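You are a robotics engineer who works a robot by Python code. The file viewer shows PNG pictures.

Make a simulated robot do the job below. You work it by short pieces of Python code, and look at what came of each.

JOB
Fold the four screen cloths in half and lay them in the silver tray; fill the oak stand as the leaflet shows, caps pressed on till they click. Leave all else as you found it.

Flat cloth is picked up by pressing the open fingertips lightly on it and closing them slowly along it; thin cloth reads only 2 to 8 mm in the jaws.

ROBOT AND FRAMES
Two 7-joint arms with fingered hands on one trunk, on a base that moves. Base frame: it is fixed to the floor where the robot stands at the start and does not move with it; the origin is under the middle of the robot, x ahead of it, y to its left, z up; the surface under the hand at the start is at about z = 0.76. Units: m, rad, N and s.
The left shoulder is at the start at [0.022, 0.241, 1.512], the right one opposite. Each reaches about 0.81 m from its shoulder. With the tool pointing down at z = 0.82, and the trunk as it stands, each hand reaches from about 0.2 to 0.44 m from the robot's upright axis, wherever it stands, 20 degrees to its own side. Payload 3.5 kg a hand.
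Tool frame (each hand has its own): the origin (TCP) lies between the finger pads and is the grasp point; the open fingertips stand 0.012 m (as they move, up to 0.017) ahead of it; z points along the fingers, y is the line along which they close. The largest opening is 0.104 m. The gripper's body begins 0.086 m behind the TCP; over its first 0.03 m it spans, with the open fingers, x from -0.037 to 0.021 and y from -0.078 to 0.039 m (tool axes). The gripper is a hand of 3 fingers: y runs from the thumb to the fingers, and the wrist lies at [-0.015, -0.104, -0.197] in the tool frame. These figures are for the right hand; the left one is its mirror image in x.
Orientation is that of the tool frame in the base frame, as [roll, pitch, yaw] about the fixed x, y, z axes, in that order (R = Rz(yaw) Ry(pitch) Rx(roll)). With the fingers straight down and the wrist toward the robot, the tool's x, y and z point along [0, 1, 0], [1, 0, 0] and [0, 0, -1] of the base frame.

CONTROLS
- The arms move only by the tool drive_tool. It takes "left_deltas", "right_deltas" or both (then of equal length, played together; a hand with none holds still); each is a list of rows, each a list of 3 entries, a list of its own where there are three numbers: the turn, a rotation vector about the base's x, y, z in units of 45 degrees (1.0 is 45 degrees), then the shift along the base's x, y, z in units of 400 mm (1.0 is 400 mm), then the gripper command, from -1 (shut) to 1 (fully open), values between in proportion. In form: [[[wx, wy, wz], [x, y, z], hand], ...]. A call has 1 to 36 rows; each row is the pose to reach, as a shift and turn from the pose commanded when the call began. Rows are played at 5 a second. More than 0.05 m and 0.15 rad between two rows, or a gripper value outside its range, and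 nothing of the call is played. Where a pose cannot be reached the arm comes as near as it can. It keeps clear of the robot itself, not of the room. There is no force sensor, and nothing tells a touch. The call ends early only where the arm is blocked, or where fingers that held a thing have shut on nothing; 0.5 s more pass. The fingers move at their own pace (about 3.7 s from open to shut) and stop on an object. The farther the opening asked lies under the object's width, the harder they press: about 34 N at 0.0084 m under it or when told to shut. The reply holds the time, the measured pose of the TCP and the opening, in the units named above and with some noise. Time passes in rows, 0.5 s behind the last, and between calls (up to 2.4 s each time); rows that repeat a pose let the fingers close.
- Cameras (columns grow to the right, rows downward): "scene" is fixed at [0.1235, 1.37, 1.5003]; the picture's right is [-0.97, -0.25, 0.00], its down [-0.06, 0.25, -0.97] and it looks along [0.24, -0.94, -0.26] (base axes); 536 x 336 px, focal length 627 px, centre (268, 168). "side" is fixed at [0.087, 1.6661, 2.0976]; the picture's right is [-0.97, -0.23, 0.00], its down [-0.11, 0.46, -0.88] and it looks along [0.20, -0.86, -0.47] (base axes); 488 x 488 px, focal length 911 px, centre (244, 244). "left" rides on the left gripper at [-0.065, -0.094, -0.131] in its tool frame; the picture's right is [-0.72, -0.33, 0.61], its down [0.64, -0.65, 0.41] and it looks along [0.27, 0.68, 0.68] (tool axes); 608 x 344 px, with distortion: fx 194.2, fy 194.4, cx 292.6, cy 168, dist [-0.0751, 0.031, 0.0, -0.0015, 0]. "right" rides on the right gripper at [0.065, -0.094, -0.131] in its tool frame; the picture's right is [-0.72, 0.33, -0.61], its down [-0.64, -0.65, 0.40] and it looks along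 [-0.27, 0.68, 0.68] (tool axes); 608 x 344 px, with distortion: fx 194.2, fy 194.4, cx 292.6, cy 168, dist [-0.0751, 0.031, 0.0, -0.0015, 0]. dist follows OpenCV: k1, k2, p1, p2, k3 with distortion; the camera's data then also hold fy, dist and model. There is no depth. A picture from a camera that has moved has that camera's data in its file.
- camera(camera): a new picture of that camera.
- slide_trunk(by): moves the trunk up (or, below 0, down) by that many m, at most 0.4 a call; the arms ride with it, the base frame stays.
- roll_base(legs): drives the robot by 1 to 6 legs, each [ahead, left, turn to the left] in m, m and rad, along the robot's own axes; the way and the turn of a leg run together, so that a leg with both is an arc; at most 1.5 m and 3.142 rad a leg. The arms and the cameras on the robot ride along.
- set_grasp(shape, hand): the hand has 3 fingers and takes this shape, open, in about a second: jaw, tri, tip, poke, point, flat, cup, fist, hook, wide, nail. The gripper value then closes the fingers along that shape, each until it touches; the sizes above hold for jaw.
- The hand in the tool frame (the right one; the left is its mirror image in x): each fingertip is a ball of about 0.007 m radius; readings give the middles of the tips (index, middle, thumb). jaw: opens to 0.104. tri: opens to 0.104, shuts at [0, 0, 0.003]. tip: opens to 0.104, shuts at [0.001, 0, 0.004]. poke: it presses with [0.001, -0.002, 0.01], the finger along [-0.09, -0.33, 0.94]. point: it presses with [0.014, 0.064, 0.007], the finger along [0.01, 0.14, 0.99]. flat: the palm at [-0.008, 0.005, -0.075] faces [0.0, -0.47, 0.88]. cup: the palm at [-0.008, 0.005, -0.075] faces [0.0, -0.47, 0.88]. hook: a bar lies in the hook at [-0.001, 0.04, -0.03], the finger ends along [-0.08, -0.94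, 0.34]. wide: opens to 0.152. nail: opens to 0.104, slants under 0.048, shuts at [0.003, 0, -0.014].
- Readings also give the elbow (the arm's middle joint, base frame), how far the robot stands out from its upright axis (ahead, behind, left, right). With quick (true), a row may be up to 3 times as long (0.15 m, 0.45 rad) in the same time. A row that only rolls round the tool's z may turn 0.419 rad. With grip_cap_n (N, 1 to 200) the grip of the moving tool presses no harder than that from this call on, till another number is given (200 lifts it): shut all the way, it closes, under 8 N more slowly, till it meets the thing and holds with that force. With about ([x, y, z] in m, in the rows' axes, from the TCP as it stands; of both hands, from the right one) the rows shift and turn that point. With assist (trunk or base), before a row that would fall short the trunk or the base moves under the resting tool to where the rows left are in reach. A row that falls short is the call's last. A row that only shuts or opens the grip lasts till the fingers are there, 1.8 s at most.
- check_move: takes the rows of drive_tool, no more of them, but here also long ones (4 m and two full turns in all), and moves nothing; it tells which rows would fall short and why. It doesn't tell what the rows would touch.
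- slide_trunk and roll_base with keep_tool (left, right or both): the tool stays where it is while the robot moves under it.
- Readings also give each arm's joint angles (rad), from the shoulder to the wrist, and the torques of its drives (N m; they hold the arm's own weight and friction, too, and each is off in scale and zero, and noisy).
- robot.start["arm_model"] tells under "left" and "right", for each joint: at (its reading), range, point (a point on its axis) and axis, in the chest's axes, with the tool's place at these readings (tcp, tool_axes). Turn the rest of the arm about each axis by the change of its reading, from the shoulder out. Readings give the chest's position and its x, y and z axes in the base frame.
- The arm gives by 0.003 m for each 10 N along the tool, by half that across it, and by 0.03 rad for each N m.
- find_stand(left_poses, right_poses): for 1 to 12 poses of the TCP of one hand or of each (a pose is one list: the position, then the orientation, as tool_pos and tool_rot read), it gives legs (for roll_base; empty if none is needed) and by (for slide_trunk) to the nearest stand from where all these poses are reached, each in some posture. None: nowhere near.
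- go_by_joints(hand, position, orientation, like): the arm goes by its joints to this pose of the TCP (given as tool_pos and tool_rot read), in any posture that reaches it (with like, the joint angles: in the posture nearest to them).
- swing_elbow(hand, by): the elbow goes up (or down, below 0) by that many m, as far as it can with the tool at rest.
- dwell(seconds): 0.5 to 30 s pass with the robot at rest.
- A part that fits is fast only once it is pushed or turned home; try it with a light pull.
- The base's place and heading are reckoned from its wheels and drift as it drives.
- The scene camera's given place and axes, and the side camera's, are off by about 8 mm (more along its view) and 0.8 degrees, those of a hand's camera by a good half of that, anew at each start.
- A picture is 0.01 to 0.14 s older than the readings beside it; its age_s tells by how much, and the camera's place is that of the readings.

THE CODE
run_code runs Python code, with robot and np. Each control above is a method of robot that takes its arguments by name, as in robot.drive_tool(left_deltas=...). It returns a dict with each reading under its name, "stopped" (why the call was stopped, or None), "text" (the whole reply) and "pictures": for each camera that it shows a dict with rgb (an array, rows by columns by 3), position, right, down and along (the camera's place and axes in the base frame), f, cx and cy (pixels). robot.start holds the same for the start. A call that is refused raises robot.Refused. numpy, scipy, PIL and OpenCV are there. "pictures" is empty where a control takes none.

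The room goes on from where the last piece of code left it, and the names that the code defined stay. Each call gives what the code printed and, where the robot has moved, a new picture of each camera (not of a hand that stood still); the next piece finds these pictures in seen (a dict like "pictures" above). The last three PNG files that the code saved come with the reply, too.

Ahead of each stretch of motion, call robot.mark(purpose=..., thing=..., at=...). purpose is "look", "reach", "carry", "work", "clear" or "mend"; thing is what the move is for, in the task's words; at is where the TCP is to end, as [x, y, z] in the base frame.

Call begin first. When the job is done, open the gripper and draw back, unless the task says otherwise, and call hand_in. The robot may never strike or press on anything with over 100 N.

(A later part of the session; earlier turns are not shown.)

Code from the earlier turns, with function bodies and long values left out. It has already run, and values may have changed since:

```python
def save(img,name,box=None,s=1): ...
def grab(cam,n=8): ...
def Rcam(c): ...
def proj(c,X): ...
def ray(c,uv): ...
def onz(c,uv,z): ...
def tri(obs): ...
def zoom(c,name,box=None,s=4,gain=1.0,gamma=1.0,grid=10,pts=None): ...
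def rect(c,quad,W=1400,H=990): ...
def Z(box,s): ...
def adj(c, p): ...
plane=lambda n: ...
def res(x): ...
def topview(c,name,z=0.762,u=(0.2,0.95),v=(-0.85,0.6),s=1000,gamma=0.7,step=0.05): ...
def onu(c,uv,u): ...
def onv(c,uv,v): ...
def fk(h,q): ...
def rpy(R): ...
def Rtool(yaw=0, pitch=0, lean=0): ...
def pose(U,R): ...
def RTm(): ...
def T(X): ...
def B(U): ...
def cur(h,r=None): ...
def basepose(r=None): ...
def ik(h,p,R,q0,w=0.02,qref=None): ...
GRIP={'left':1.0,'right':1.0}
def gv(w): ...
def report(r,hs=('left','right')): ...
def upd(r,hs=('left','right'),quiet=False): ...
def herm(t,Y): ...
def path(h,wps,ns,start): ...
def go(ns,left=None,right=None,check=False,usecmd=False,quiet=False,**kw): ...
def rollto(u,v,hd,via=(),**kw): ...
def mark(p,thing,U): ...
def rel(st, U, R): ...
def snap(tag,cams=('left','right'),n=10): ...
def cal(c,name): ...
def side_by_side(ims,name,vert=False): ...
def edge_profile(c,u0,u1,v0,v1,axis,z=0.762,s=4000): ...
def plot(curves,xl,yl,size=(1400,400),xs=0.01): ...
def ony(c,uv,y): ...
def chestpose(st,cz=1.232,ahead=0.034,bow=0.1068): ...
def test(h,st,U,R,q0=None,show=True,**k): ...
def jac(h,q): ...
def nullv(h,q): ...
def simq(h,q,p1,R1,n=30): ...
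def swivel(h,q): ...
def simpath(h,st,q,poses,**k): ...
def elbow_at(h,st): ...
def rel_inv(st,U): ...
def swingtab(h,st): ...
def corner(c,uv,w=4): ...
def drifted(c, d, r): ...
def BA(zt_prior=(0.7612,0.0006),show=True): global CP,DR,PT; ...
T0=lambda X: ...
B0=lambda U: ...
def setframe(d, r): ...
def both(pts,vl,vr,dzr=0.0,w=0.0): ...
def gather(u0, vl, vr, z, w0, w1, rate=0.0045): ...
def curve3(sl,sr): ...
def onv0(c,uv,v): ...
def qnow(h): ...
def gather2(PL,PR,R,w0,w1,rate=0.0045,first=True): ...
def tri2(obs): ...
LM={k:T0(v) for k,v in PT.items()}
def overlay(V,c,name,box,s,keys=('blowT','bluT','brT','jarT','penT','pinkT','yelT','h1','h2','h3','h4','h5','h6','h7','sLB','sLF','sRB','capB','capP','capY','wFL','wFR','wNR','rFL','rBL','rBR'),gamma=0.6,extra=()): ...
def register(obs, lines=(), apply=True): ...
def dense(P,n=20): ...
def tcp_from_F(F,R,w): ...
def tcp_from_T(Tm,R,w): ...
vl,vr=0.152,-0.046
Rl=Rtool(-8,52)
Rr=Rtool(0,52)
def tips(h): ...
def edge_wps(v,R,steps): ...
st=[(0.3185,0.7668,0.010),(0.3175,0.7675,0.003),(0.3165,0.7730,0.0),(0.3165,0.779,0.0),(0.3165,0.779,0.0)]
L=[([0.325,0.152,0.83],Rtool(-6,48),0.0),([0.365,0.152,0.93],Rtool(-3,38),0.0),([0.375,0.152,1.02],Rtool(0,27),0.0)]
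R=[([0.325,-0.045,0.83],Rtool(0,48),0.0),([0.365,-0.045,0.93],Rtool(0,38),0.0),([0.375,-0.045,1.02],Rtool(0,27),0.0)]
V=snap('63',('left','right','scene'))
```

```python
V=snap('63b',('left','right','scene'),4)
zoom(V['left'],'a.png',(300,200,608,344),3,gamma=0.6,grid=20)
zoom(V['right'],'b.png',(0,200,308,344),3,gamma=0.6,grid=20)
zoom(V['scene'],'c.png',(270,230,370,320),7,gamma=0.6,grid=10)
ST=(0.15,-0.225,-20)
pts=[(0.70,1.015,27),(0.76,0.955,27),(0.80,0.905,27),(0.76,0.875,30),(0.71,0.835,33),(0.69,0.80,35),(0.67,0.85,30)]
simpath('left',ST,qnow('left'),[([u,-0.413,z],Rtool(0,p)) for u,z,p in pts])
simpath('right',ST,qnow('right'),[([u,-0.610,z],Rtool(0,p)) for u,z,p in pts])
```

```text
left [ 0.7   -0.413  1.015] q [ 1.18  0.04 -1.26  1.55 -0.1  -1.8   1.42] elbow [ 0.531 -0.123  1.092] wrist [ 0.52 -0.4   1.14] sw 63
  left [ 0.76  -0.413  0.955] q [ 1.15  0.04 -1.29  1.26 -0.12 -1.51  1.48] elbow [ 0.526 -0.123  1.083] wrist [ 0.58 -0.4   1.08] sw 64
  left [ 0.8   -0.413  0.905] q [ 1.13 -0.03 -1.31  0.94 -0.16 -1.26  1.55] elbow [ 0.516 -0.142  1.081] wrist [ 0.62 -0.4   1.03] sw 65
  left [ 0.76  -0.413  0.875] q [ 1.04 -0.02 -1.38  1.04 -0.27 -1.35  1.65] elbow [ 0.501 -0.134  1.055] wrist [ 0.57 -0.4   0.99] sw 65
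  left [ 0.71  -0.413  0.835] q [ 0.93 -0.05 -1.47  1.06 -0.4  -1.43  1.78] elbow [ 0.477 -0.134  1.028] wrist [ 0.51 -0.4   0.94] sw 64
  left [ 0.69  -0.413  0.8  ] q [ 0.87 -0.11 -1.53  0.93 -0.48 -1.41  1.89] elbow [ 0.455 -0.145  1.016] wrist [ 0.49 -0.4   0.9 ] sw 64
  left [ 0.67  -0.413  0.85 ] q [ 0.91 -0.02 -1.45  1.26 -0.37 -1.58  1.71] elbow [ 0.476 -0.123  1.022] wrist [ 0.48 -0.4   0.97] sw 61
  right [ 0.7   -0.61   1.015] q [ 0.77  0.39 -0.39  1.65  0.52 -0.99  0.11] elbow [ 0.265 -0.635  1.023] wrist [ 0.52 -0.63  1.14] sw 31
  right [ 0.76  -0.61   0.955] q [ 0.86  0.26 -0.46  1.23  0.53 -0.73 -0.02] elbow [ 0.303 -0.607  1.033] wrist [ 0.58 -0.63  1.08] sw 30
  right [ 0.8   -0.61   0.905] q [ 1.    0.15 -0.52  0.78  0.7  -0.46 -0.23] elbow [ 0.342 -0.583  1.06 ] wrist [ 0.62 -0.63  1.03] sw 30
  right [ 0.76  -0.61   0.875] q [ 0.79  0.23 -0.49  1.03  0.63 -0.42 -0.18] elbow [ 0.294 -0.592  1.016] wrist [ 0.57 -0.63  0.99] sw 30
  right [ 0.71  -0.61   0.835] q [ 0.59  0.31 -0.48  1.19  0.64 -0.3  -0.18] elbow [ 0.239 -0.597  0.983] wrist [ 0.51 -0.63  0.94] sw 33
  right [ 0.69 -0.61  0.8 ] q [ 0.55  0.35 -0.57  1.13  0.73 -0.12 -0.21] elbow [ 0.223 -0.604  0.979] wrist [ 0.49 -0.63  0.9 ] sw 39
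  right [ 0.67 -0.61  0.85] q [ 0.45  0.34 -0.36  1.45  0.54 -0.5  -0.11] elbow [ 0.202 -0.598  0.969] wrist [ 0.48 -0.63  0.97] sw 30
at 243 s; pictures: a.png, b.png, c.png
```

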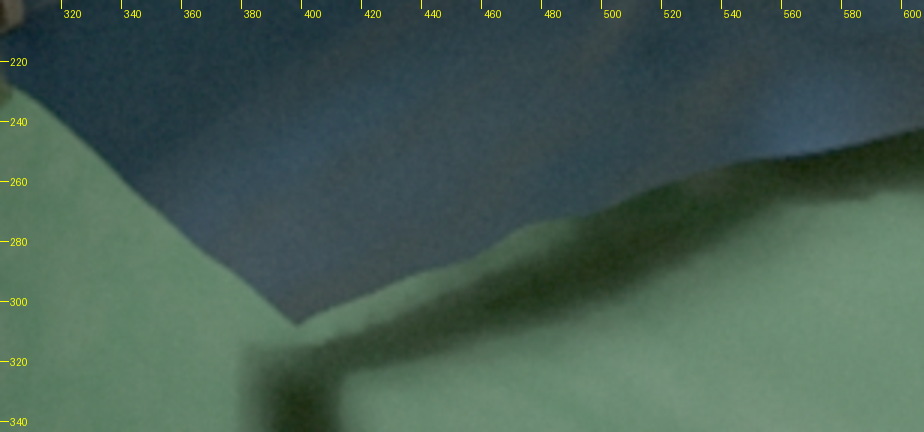

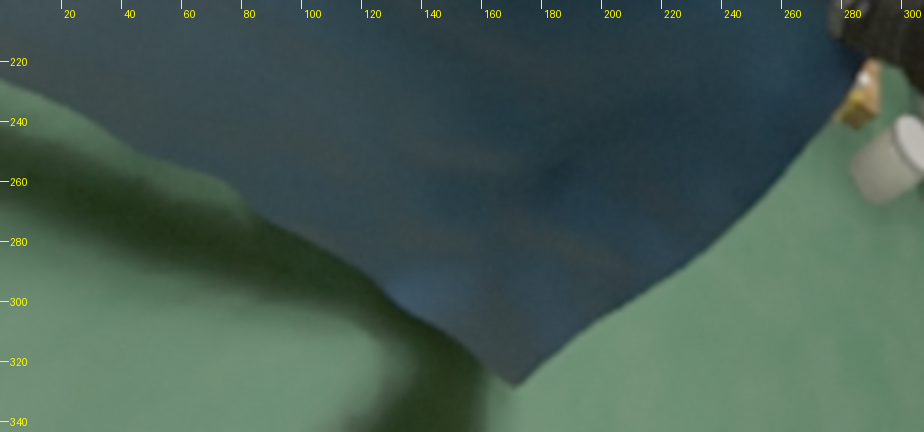

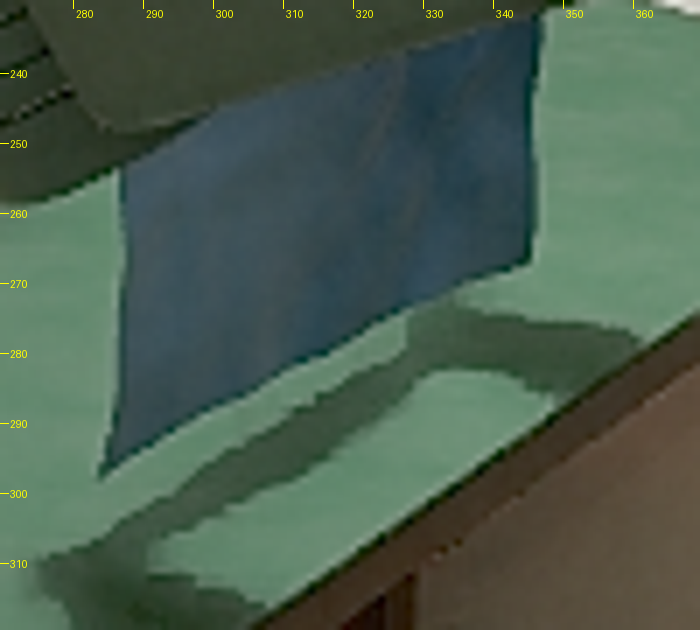

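```python
cl=cal(V['left'],'left'); cr=cal(V['right'],'right'); scc=cal(V['scene'],'scene')
print(tri2([(cl,Z((300,200),3)(297,326),0),(scc,Z((270,230),7)(98,480),1)]))
print(tri2([(cr,Z((0,200),3)(515,388),0),(scc,Z((270,230),7)(533,262),1)]))
```

```text
(array([0.3953, 0.1771, 0.7806]), [np.float64(0.002), np.float64(0.002)])
(array([ 0.3644, -0.0682,  0.7849]), [np.float64(0.0005), np.float64(0.0005)])
at 243 s; pictures: none, as the robot has not moved
```

```python
ST=(0.15,-0.222,-20)
UL,RL=rel(ST,[0.70,-0.413,1.012],Rtool(0,27)); UR,RR=rel(ST,[0.70,-0.610,1.012],Rtool(0,27))
mark('carry','blue screen cloth',[0.70,-0.61,1.012])
go([4],left=[(UL,RL,0.0)],right=[(UR,RR,0.0)])
print(elbow_at('right',ST),elbow_at('left',ST))
if elbow_at('right',ST)[1]<-0.63:
    upd(robot.swing_elbow(hand='right',by=-0.02),('right',)); print(elbow_at('right',ST))
rollto(*ST,via=[(-0.10,-0.19,-20)])
V=snap('64',('left','right','scene','side'),6)
zoom(V['left'],'a.png',(200,0,608,344),3,gamma=0.6,grid=20)
zoom(V['right'],'b.png',(0,0,408,344),3,gamma=0.6,grid=20)
zoom(V['scene'],'c.png',(250,110,380,240),8,gamma=0.6,grid=10)
```

```text
t 243.8 stopped None base [ -0.183   0.291 -19.235] chest z 1.2325 out [0.68, 0.24, 0.3, 0.42]
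  left [0.3697 0.1065 1.012 ] z-axis [ 0.453  0.002 -0.892] y-axis [0.892 0.015 0.453] w 0.0 elbow [0.204 0.394 1.091] q [ 1.17  0.04 -1.28  1.56 -0.1  -1.81  1.44] 
     tips [[-0.0064, 0.0073, 0.0049], [0.0092, -0.0009, 0.0002], [-0.0042, 0.0, 0.0005]] tau [16.65, -1.41, 6.27, 2.82, -1.04, 0.06, 0.01]
  right [ 0.3715 -0.0895  1.012 ] z-axis [ 0.446  0.006 -0.895] y-axis [0.895 0.008 0.446] w 0.0 elbow [-0.061 -0.122  1.019] q [ 0.74  0.4  -0.38  1.68  0.51 -1.01  0.12] 
     tips [[0.0061, 0.0104, 0.0059], [-0.0117, -0.0018, -0.0007], [0.0033, 0.0, 0.0002]] tau [13.34, 2.08, 4.34, 5.0, -0.08, 0.92, 0.09]
[ 0.2672652  -0.63581497  1.019     ] [ 0.53820485 -0.12356142  1.091     ]
t 244.5 stopped None base [ -0.183   0.291 -19.235] chest z 1.2323 out [0.68, 0.24, 0.3, 0.38]
  right [ 0.3717 -0.0894  1.012 ] z-axis [ 0.446  0.007 -0.895] y-axis [0.895 0.008 0.446] w 0.0 elbow [-0.052 -0.088  1.003] q [ 0.7   0.27 -0.23  1.68  0.47 -1.08 -0.03] 
     tips [[0.0061, 0.0104, 0.0059], [-0.0117, -0.0018, -0.0007], [0.0031, 0.0001, -0.0001]] tau [13.32, 1.09, 3.2, 5.6, 0.0, 0.78, 0.06]
[ 0.27612165 -0.60256496  1.003     ]
t 249.1 stopped None base [  0.139  -0.212 -19.922] chest z 1.2323 out [0.68, 0.24, 0.3, 0.38]
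  left [ 0.6883 -0.4054  1.0118] z-axis [ 0.453 -0.005 -0.892] y-axis [0.892 0.002 0.453] w 0.0 elbow [ 0.527 -0.115  1.091] q [ 1.17  0.04 -1.28  1.57 -0.1  -1.82  1.44] 
     tips [[-0.0064, 0.0073, 0.0049], [0.0092, -0.0009, 0.0002], [-0.0042, 0.0, 0.0005]] tau [16.47, -1.16, 6.11, 3.06, -0.95, 0.15, 0.0]
  right [ 0.6872 -0.602   1.0121] z-axis [ 0.449 -0.002 -0.894] y-axis [ 0.894 -0.005  0.449] w 0.0 elbow [ 0.263 -0.594  1.003] q [ 0.7   0.27 -0.23  1.68  0.47 -1.07 -0.03] 
     tips [[0.0061, 0.0104, 0.0059], [-0.0117, -0.0018, -0.0007], [0.0031, 0.0001, -0.0001]] tau [13.41, 1.3, 2.97, 5.32, 0.08, 0.87, 0.13]
at 250 s; pictures: scene, right, left, side, a.png, b.png, c.png
```

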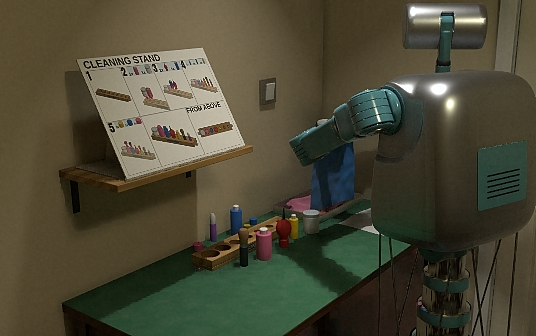

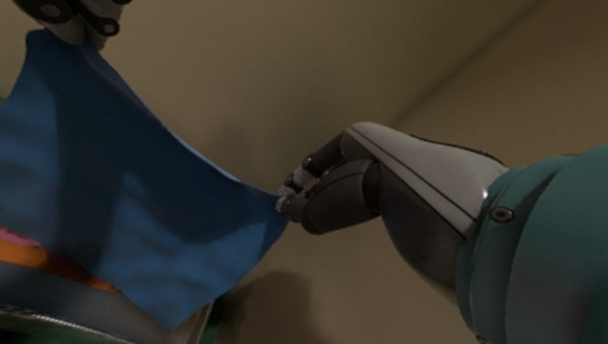

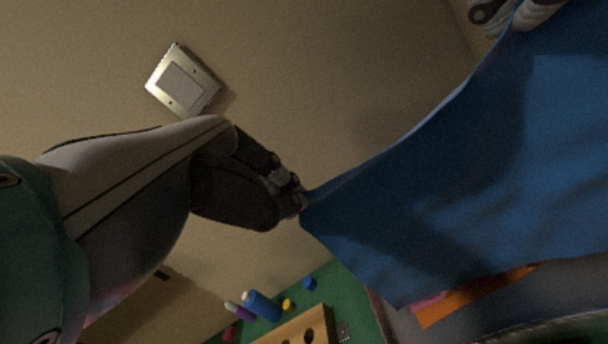

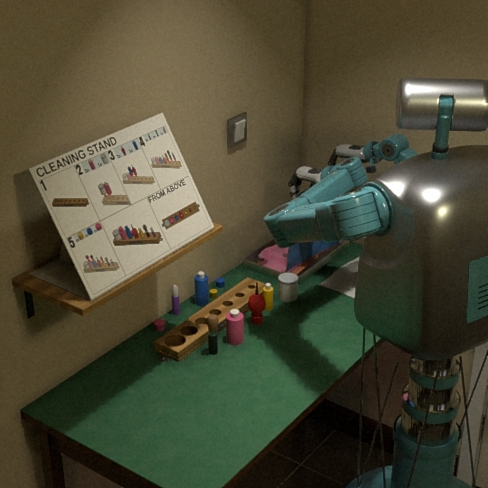

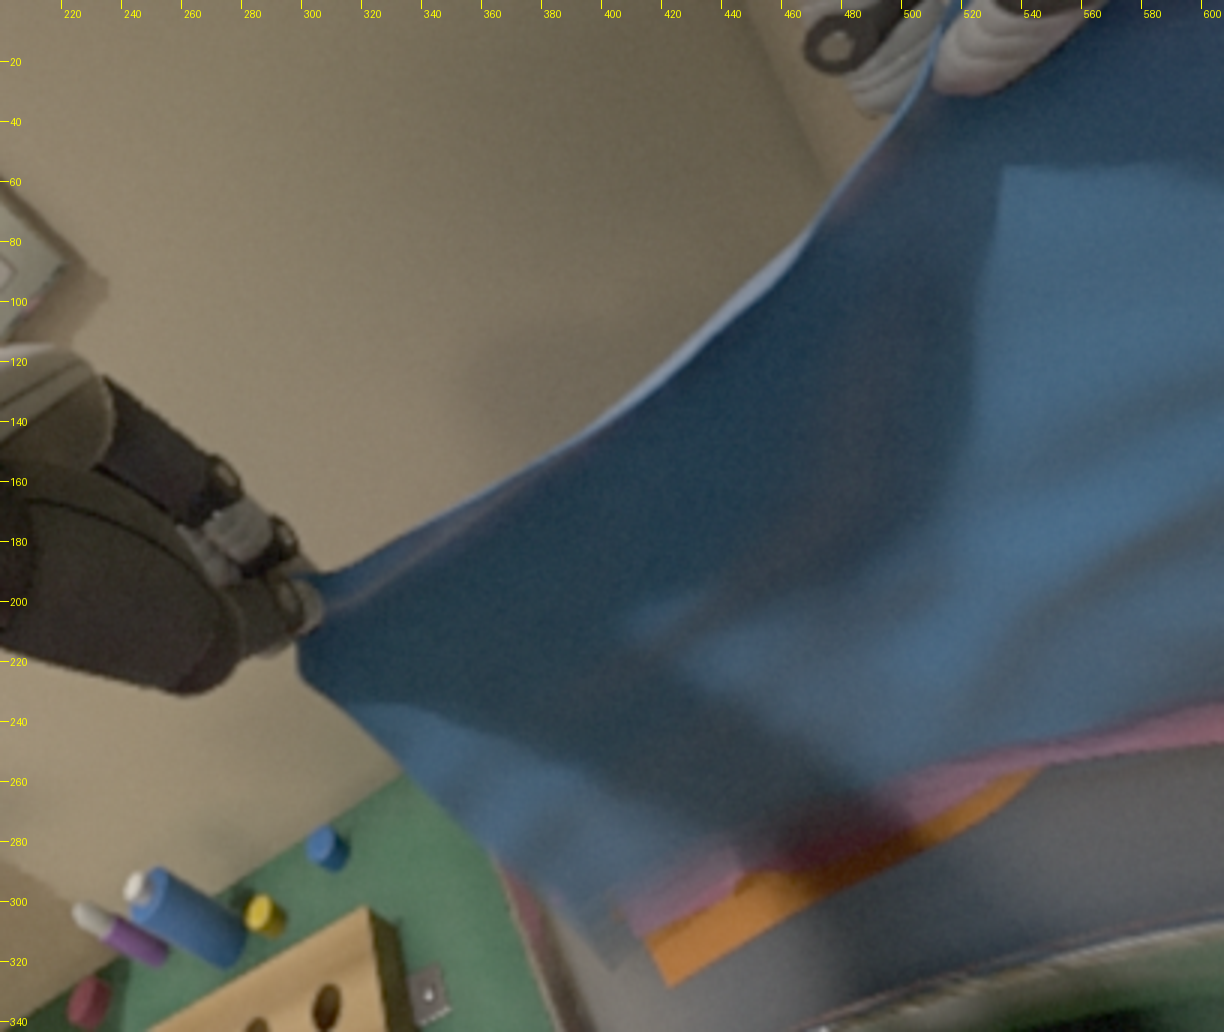

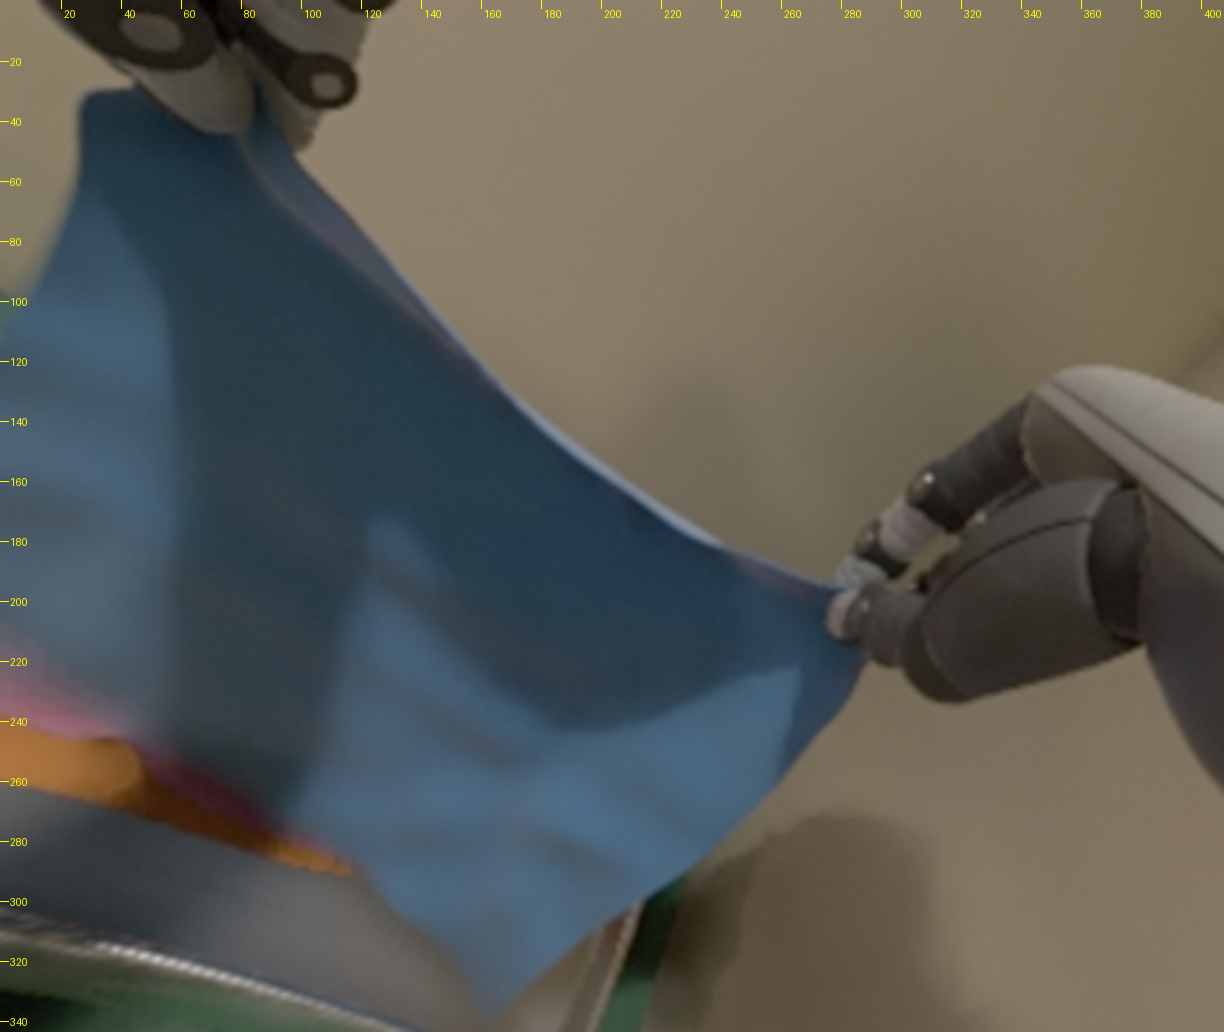

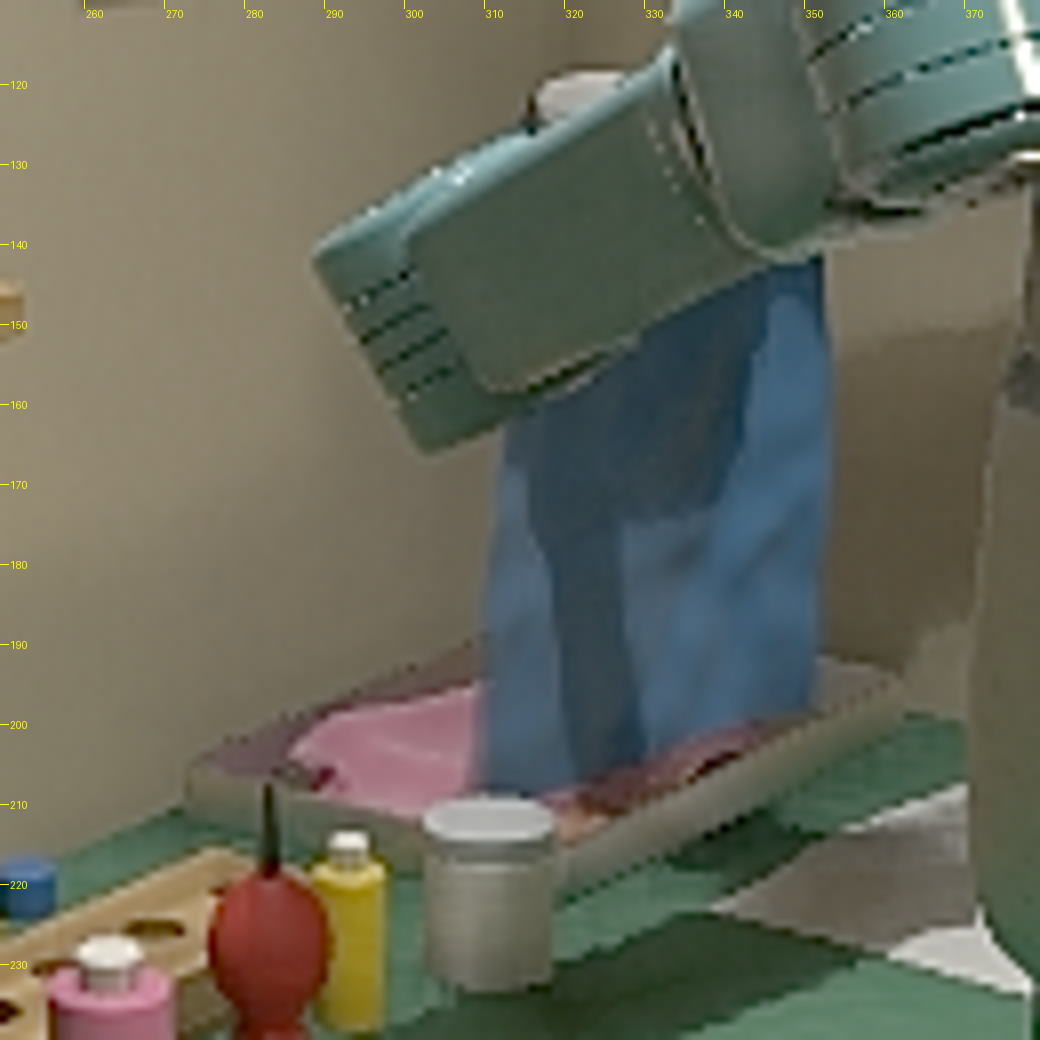

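```python
V=snap('64b',('left','right','scene'),6)
cl=cal(V['left'],'left'); cr=cal(V['right'],'right'); scc=cal(V['scene'],'scene')
overlay(V,'left','a.png',(210,250,450,344),5)
overlay(V,'right','b.png',(0,220,240,344),5)
zoom(V['scene'],'c.png',(280,170,370,230),10,gamma=0.6,grid=10)
print({k:LM[k].round(4) for k in ('capB','capY','capP','rFL','rBL','rBR')})
```

```text
{'capB': array([ 0.8206, -0.2297,  0.783 ]), 'capY': array([ 0.8016, -0.1732,  0.7799]), 'capP': array([0.8194, 0.0394, 0.7797]), 'rFL': array([ 0.6446, -0.3628,  0.7888]), 'rBL': array([ 0.8348, -0.3617,  0.7887]), 'rBR': array([ 0.8364, -0.6614,  0.7886])}
at 252 s; pictures: a.png, b.png, c.png
```

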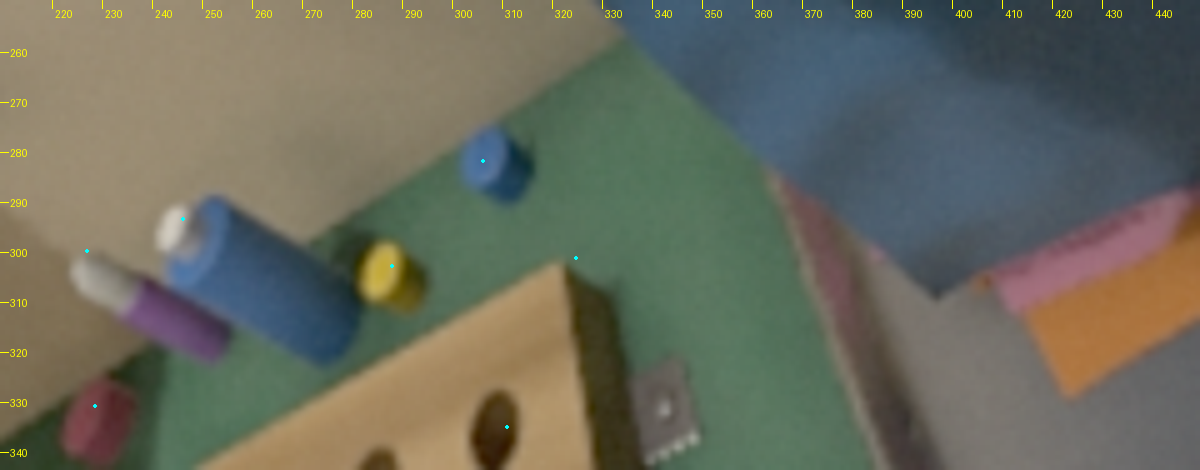

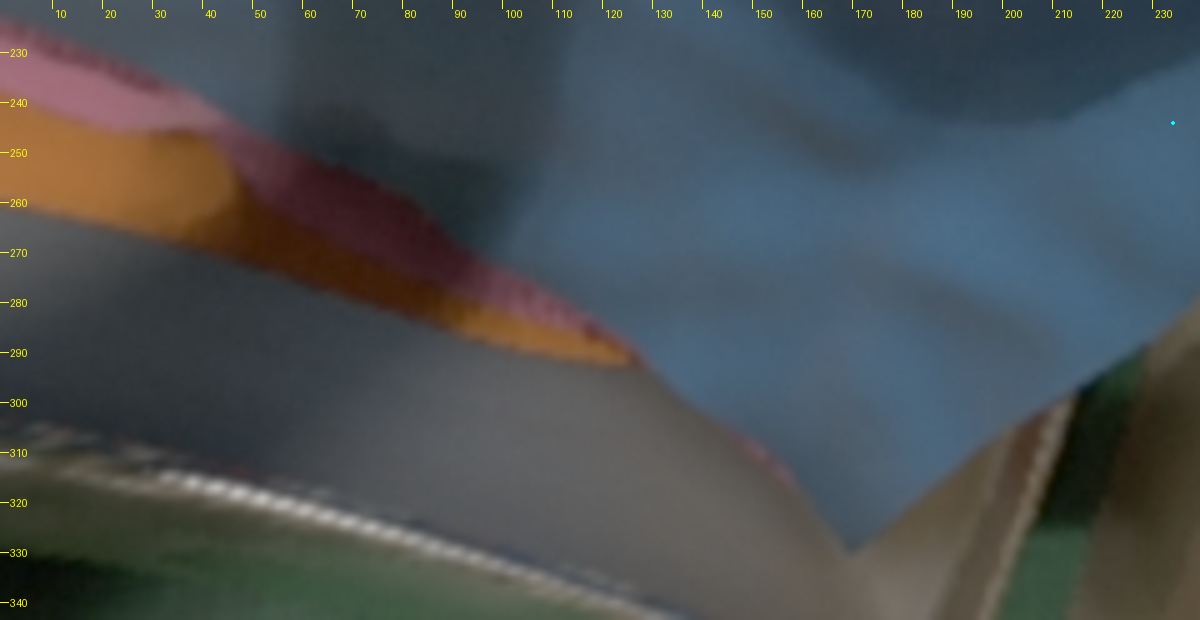

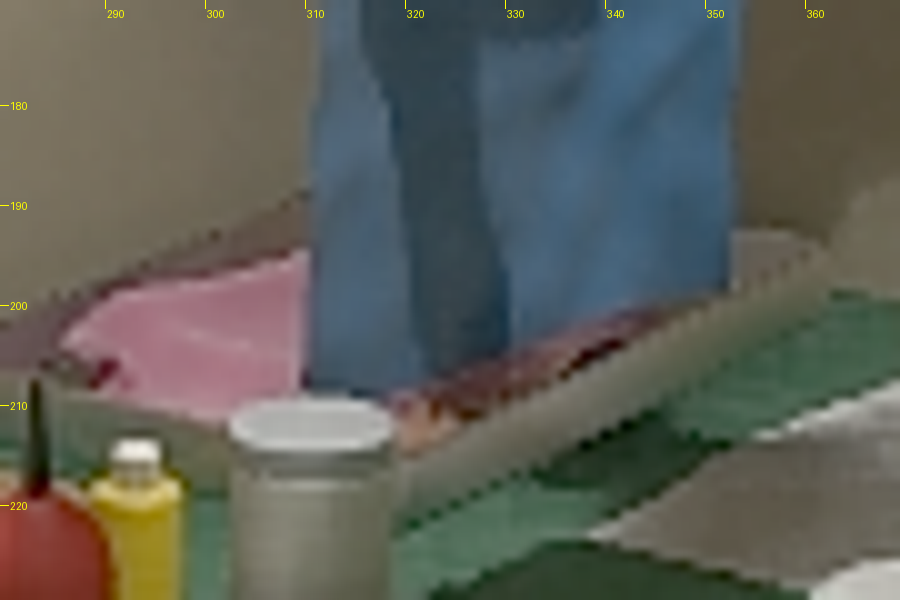

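```python
za=Z((210,250),5); zb=Z((0,220),5)
register([(cl,za(481,160),LM['capB']),(cl,za(382,272),LM['capY']),(cl,za(172,230),LM['bluT']),(cl,za(563,260),LM['sRB']),(cl,za(495,430),LM['h7']),(cl,za(85,412),LM['capP'])],[(cr,zb(300,525),0.789,0.6465),(cr,zb(640,610),0.789,0.6465)])
print(cur('left')[0],cur('right')[0])
print(T(onz(cl,za(936,300),0.773)),T(onz(cr,zb(853,553),0.776)))
side_by_side([topview(cl,None,z=0.774,u=(0.6,0.8),v=(-0.72,-0.3),s=1500,gamma=0.6),topview(cr,None,z=0.774,u=(0.6,0.8),v=(-0.72,-0.3),s=1500,gamma=0.6)],'a.png')
```

```text
base [  0.1391  -0.2119 -19.9224] -> [  0.1392  -0.2168 -19.9229] res [-1.3  1.4  0.4 -0.2  0.7 -1.1  0.4  0.8  0.2  0.6  0.7 -0.3 -1.3  0.5]
[ 0.68842961 -0.41038934  1.0118    ] [ 0.68732493 -0.60692644  1.0121    ]
[ 0.70568292 -0.38566658  0.773     ] [ 0.67349919 -0.62956184  0.776     ]
at 252 s; pictures: a.png
```

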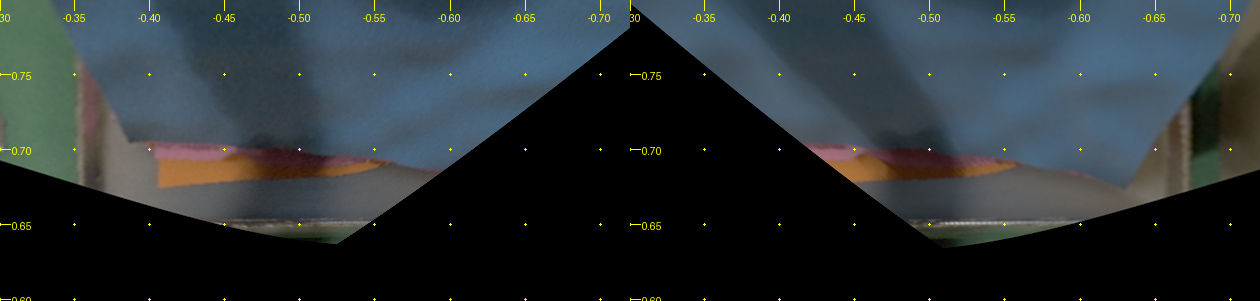

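```python
vl,vr=-0.413,-0.609; Rf=Rtool(0,27)
mark('work','blue screen cloth',[0.797,vr,0.897])
L=[([0.662,vl,1.013],Rf,0.0),([0.668,vl,1.004],Rf,0.0),([0.700,vl,0.988],Rf,0.0),([0.750,vl,0.942],Rf,0.0),([0.797,vl,0.897],Rf,0.0)]
R=[([0.690,vr,1.013],Rf,0.0),([0.694,vr,1.004],Rf,0.0),([0.710,vr,0.988],Rf,0.0),([0.752,vr,0.942],Rf,0.0),([0.797,vr,0.897],Rf,0.0)]
go([4,2,3,3,4],left=L,right=R)
V=snap('65',('left','right','scene','side'),8)
cl=cal(V['left'],'left'); cr=cal(V['right'],'right'); scc=cal(V['scene'],'scene')
side_by_side([topview(cl,None,z=0.776,u=(0.6,0.9),v=(-0.72,-0.3),s=1500,gamma=0.6),topview(cr,None,z=0.776,u=(0.6,0.9),v=(-0.72,-0.3),s=1500,gamma=0.6)],'a.png')
zoom(V['side'],'b.png',(235,205,345,285),10,gamma=0.6,grid=10)
zoom(V['scene'],'c.png',(260,150,370,230),9,gamma=0.6,grid=10)
```

```text
t 256.2 stopped None base [  0.14   -0.217 -19.923] chest z 1.2323 out [0.78, 0.24, 0.3, 0.33]
  left [ 0.7969 -0.4128  0.8971] z-axis [ 0.453 -0.005 -0.892] y-axis [0.892 0.002 0.453] w 0.0 elbow [ 0.512 -0.144  1.087] q [ 1.16 -0.04 -1.38  0.89 -0.1  -1.23  1.6 ] 
     tips [[-0.0064, 0.0073, 0.0049], [0.0092, -0.0009, 0.0002], [-0.0042, 0.0, 0.0005]] tau [18.42, -1.03, 4.58, 2.87, -0.9, 0.03, -0.01]
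  right [ 0.7959 -0.6086  0.8974] z-axis [ 0.455 -0.003 -0.89 ] y-axis [ 0.89  -0.001  0.455] w 0.0 elbow [ 0.34  -0.575  1.059] q [ 0.99  0.13 -0.49  0.74  0.72 -0.44 -0.3 ] 
     tips [[0.0061, 0.0104, 0.0059], [-0.012, -0.0017, -0.0014], [0.0031, 0.0001, -0.0001]] tau [16.66, 0.33, 2.64, 6.08, 0.14, 0.81, 0.18]
at 256 s; pictures: scene, right, left, side, a.png, b.png, c.png
```

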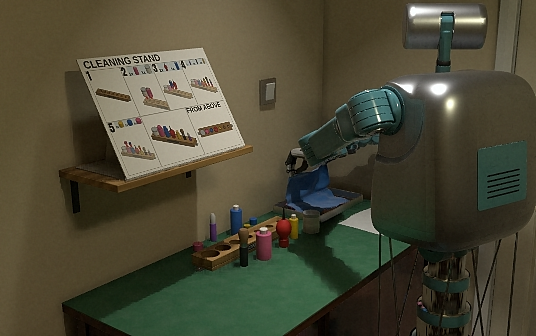

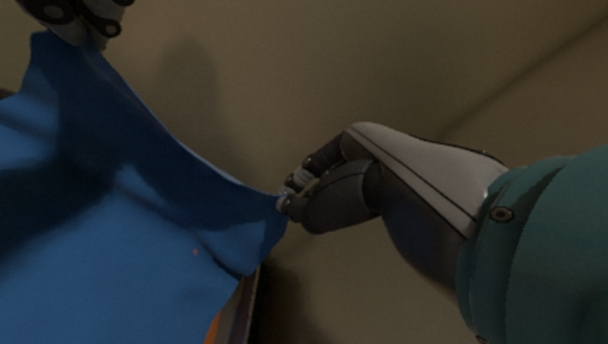

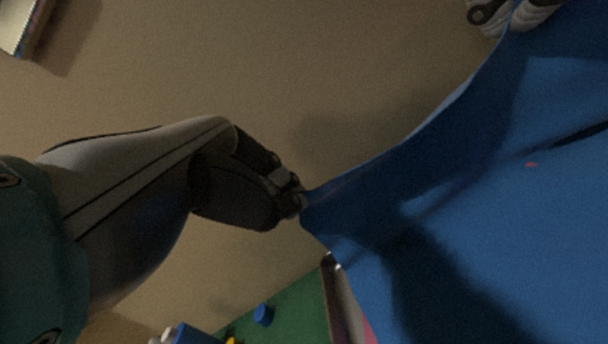

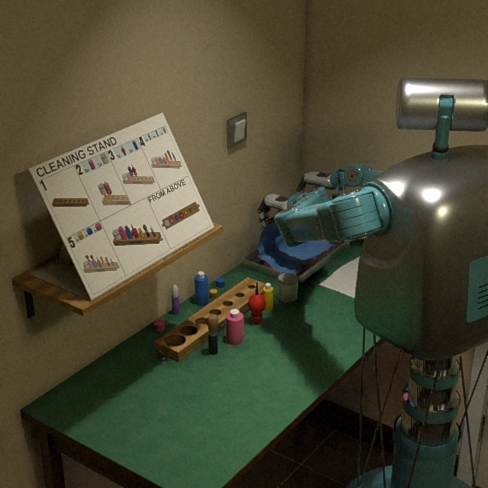

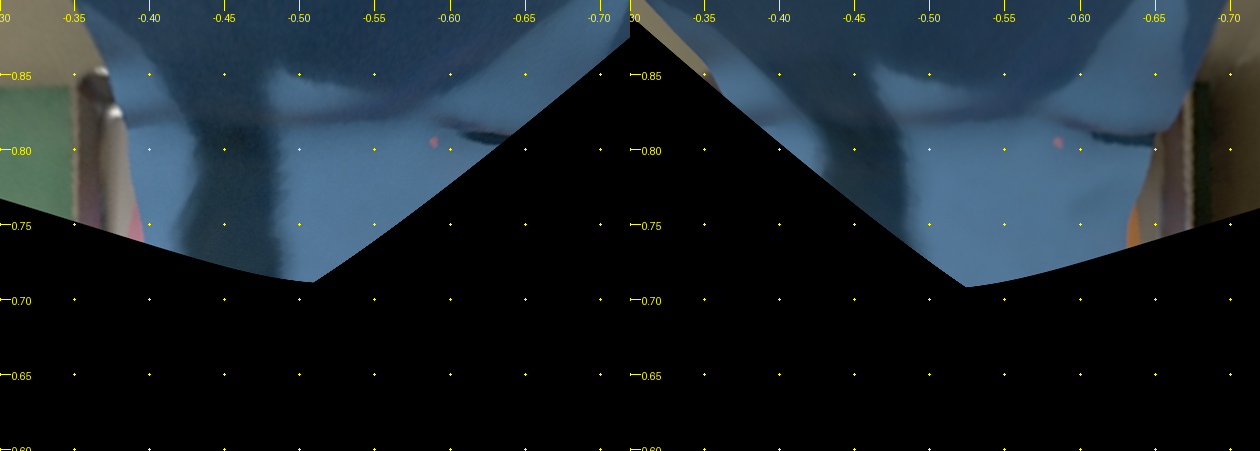

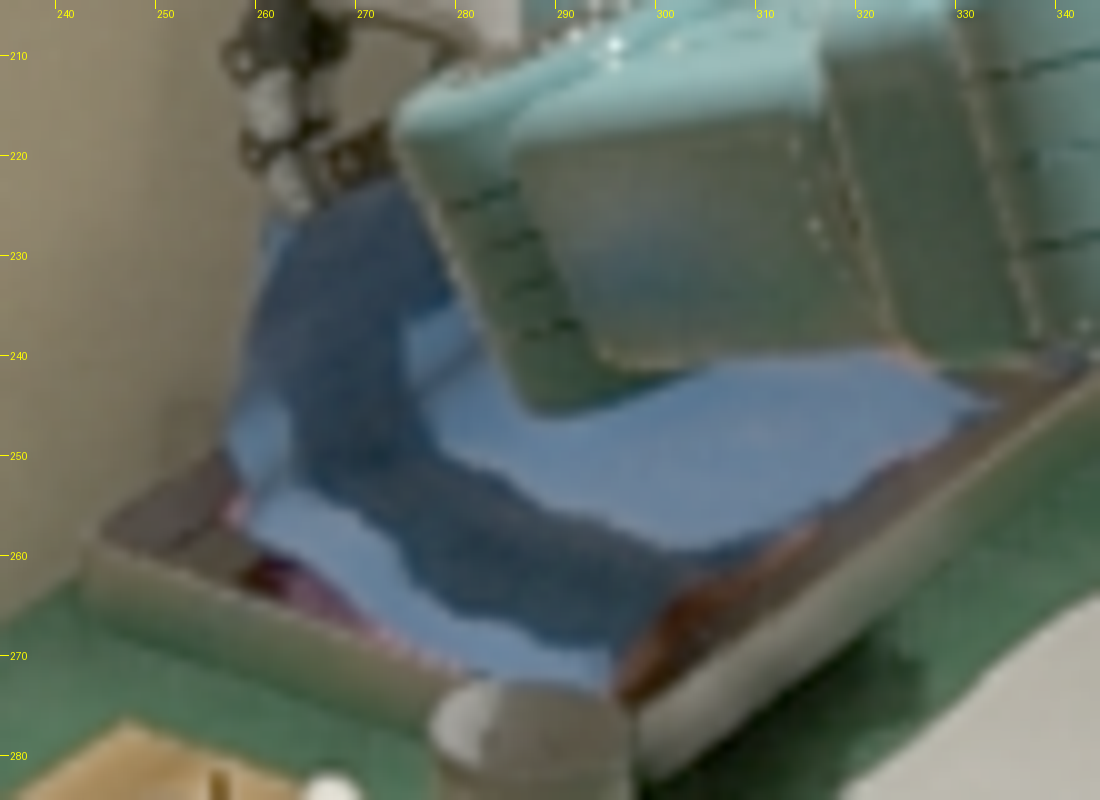

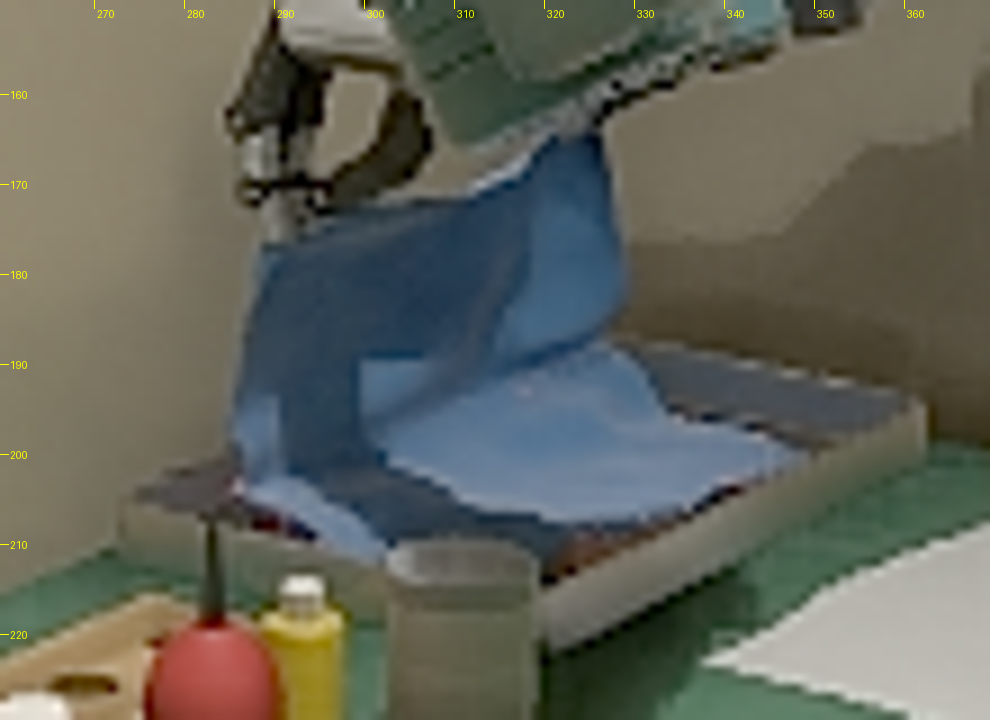

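```python
import inspect
print(cur('left')[0], cur('right')[0], basepose())
```

```text
[ 0.79687961 -0.41280727  0.8971    ] [ 0.79592858 -0.60863982  0.8974    ] [  0.13976584  -0.21684284 -19.92291615]
at 256 s; pictures: none, as the robot has not moved
```

```python
V=snap('66',('left','right','scene','side'),6)
zoom(V['left'],'a.png',None,2,gamma=0.7,grid=50)
zoom(V['right'],'b.png',None,2,gamma=0.7,grid=50)
cs=cal(V['side'],'side'); print(proj(cs,B(np.array([[0.74,-0.51,0.79]]))))
```

```text
[[288.42898616 249.68352454]]
at 256 s; pictures: a.png, b.png
```

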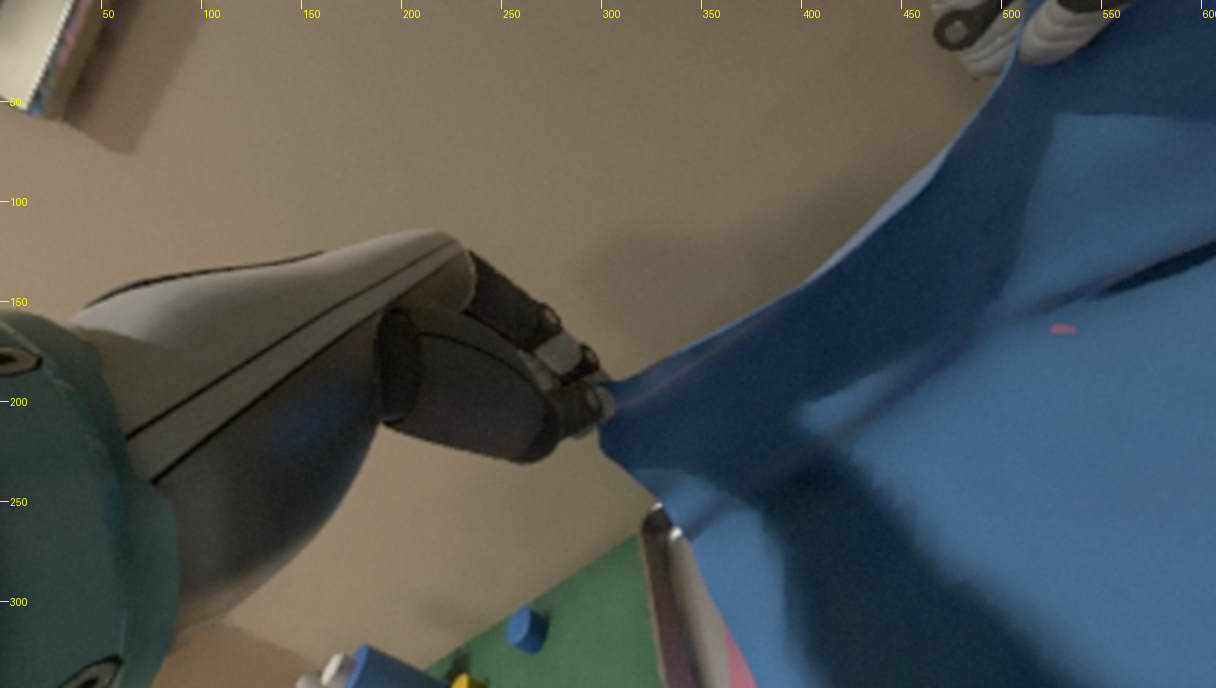

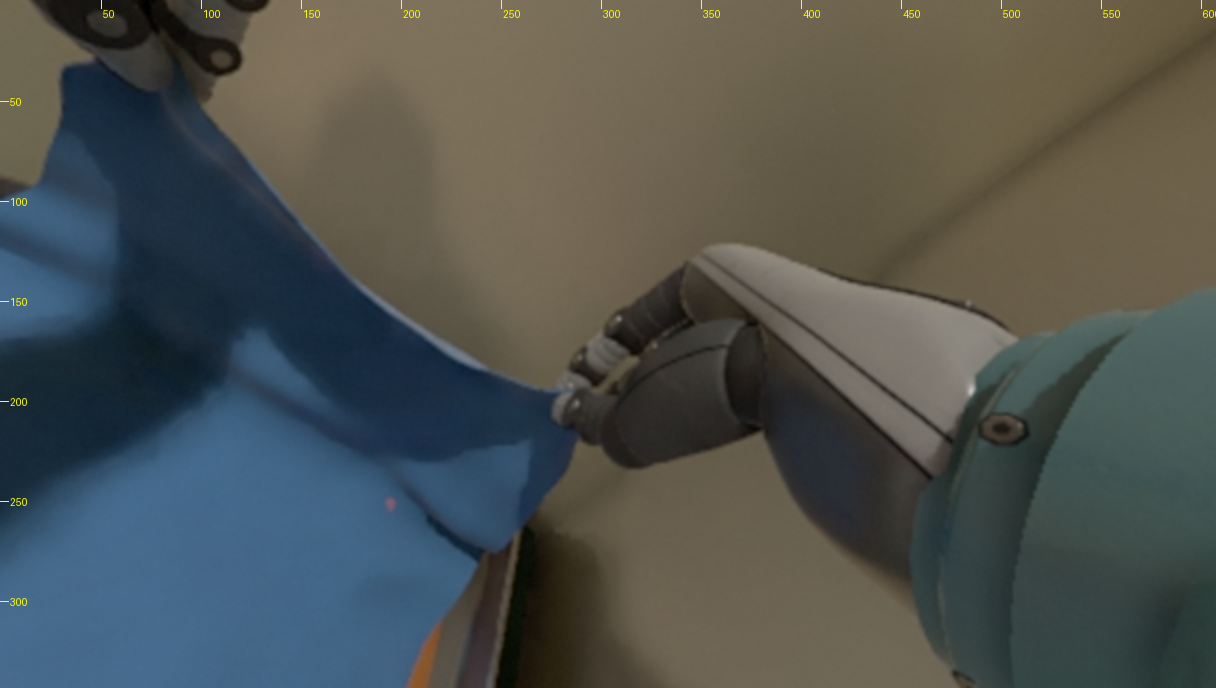

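```python
zoom(V['side'],'a.png',(220,170,370,300),7,gamma=0.7)
cs=cal(V['scene'],'scene'); print(proj(cs,B(np.array([[0.74,-0.51,0.79]]))))
zoom(V['scene'],'b.png',(230,170,370,270),7,gamma=0.7)
zoom(V['side'],'c.png',None,2,gamma=0.7,grid=50)
```

```text
[[311.49803712 200.36835642]]
at 256 s; pictures: a.png, b.png, c.png
```

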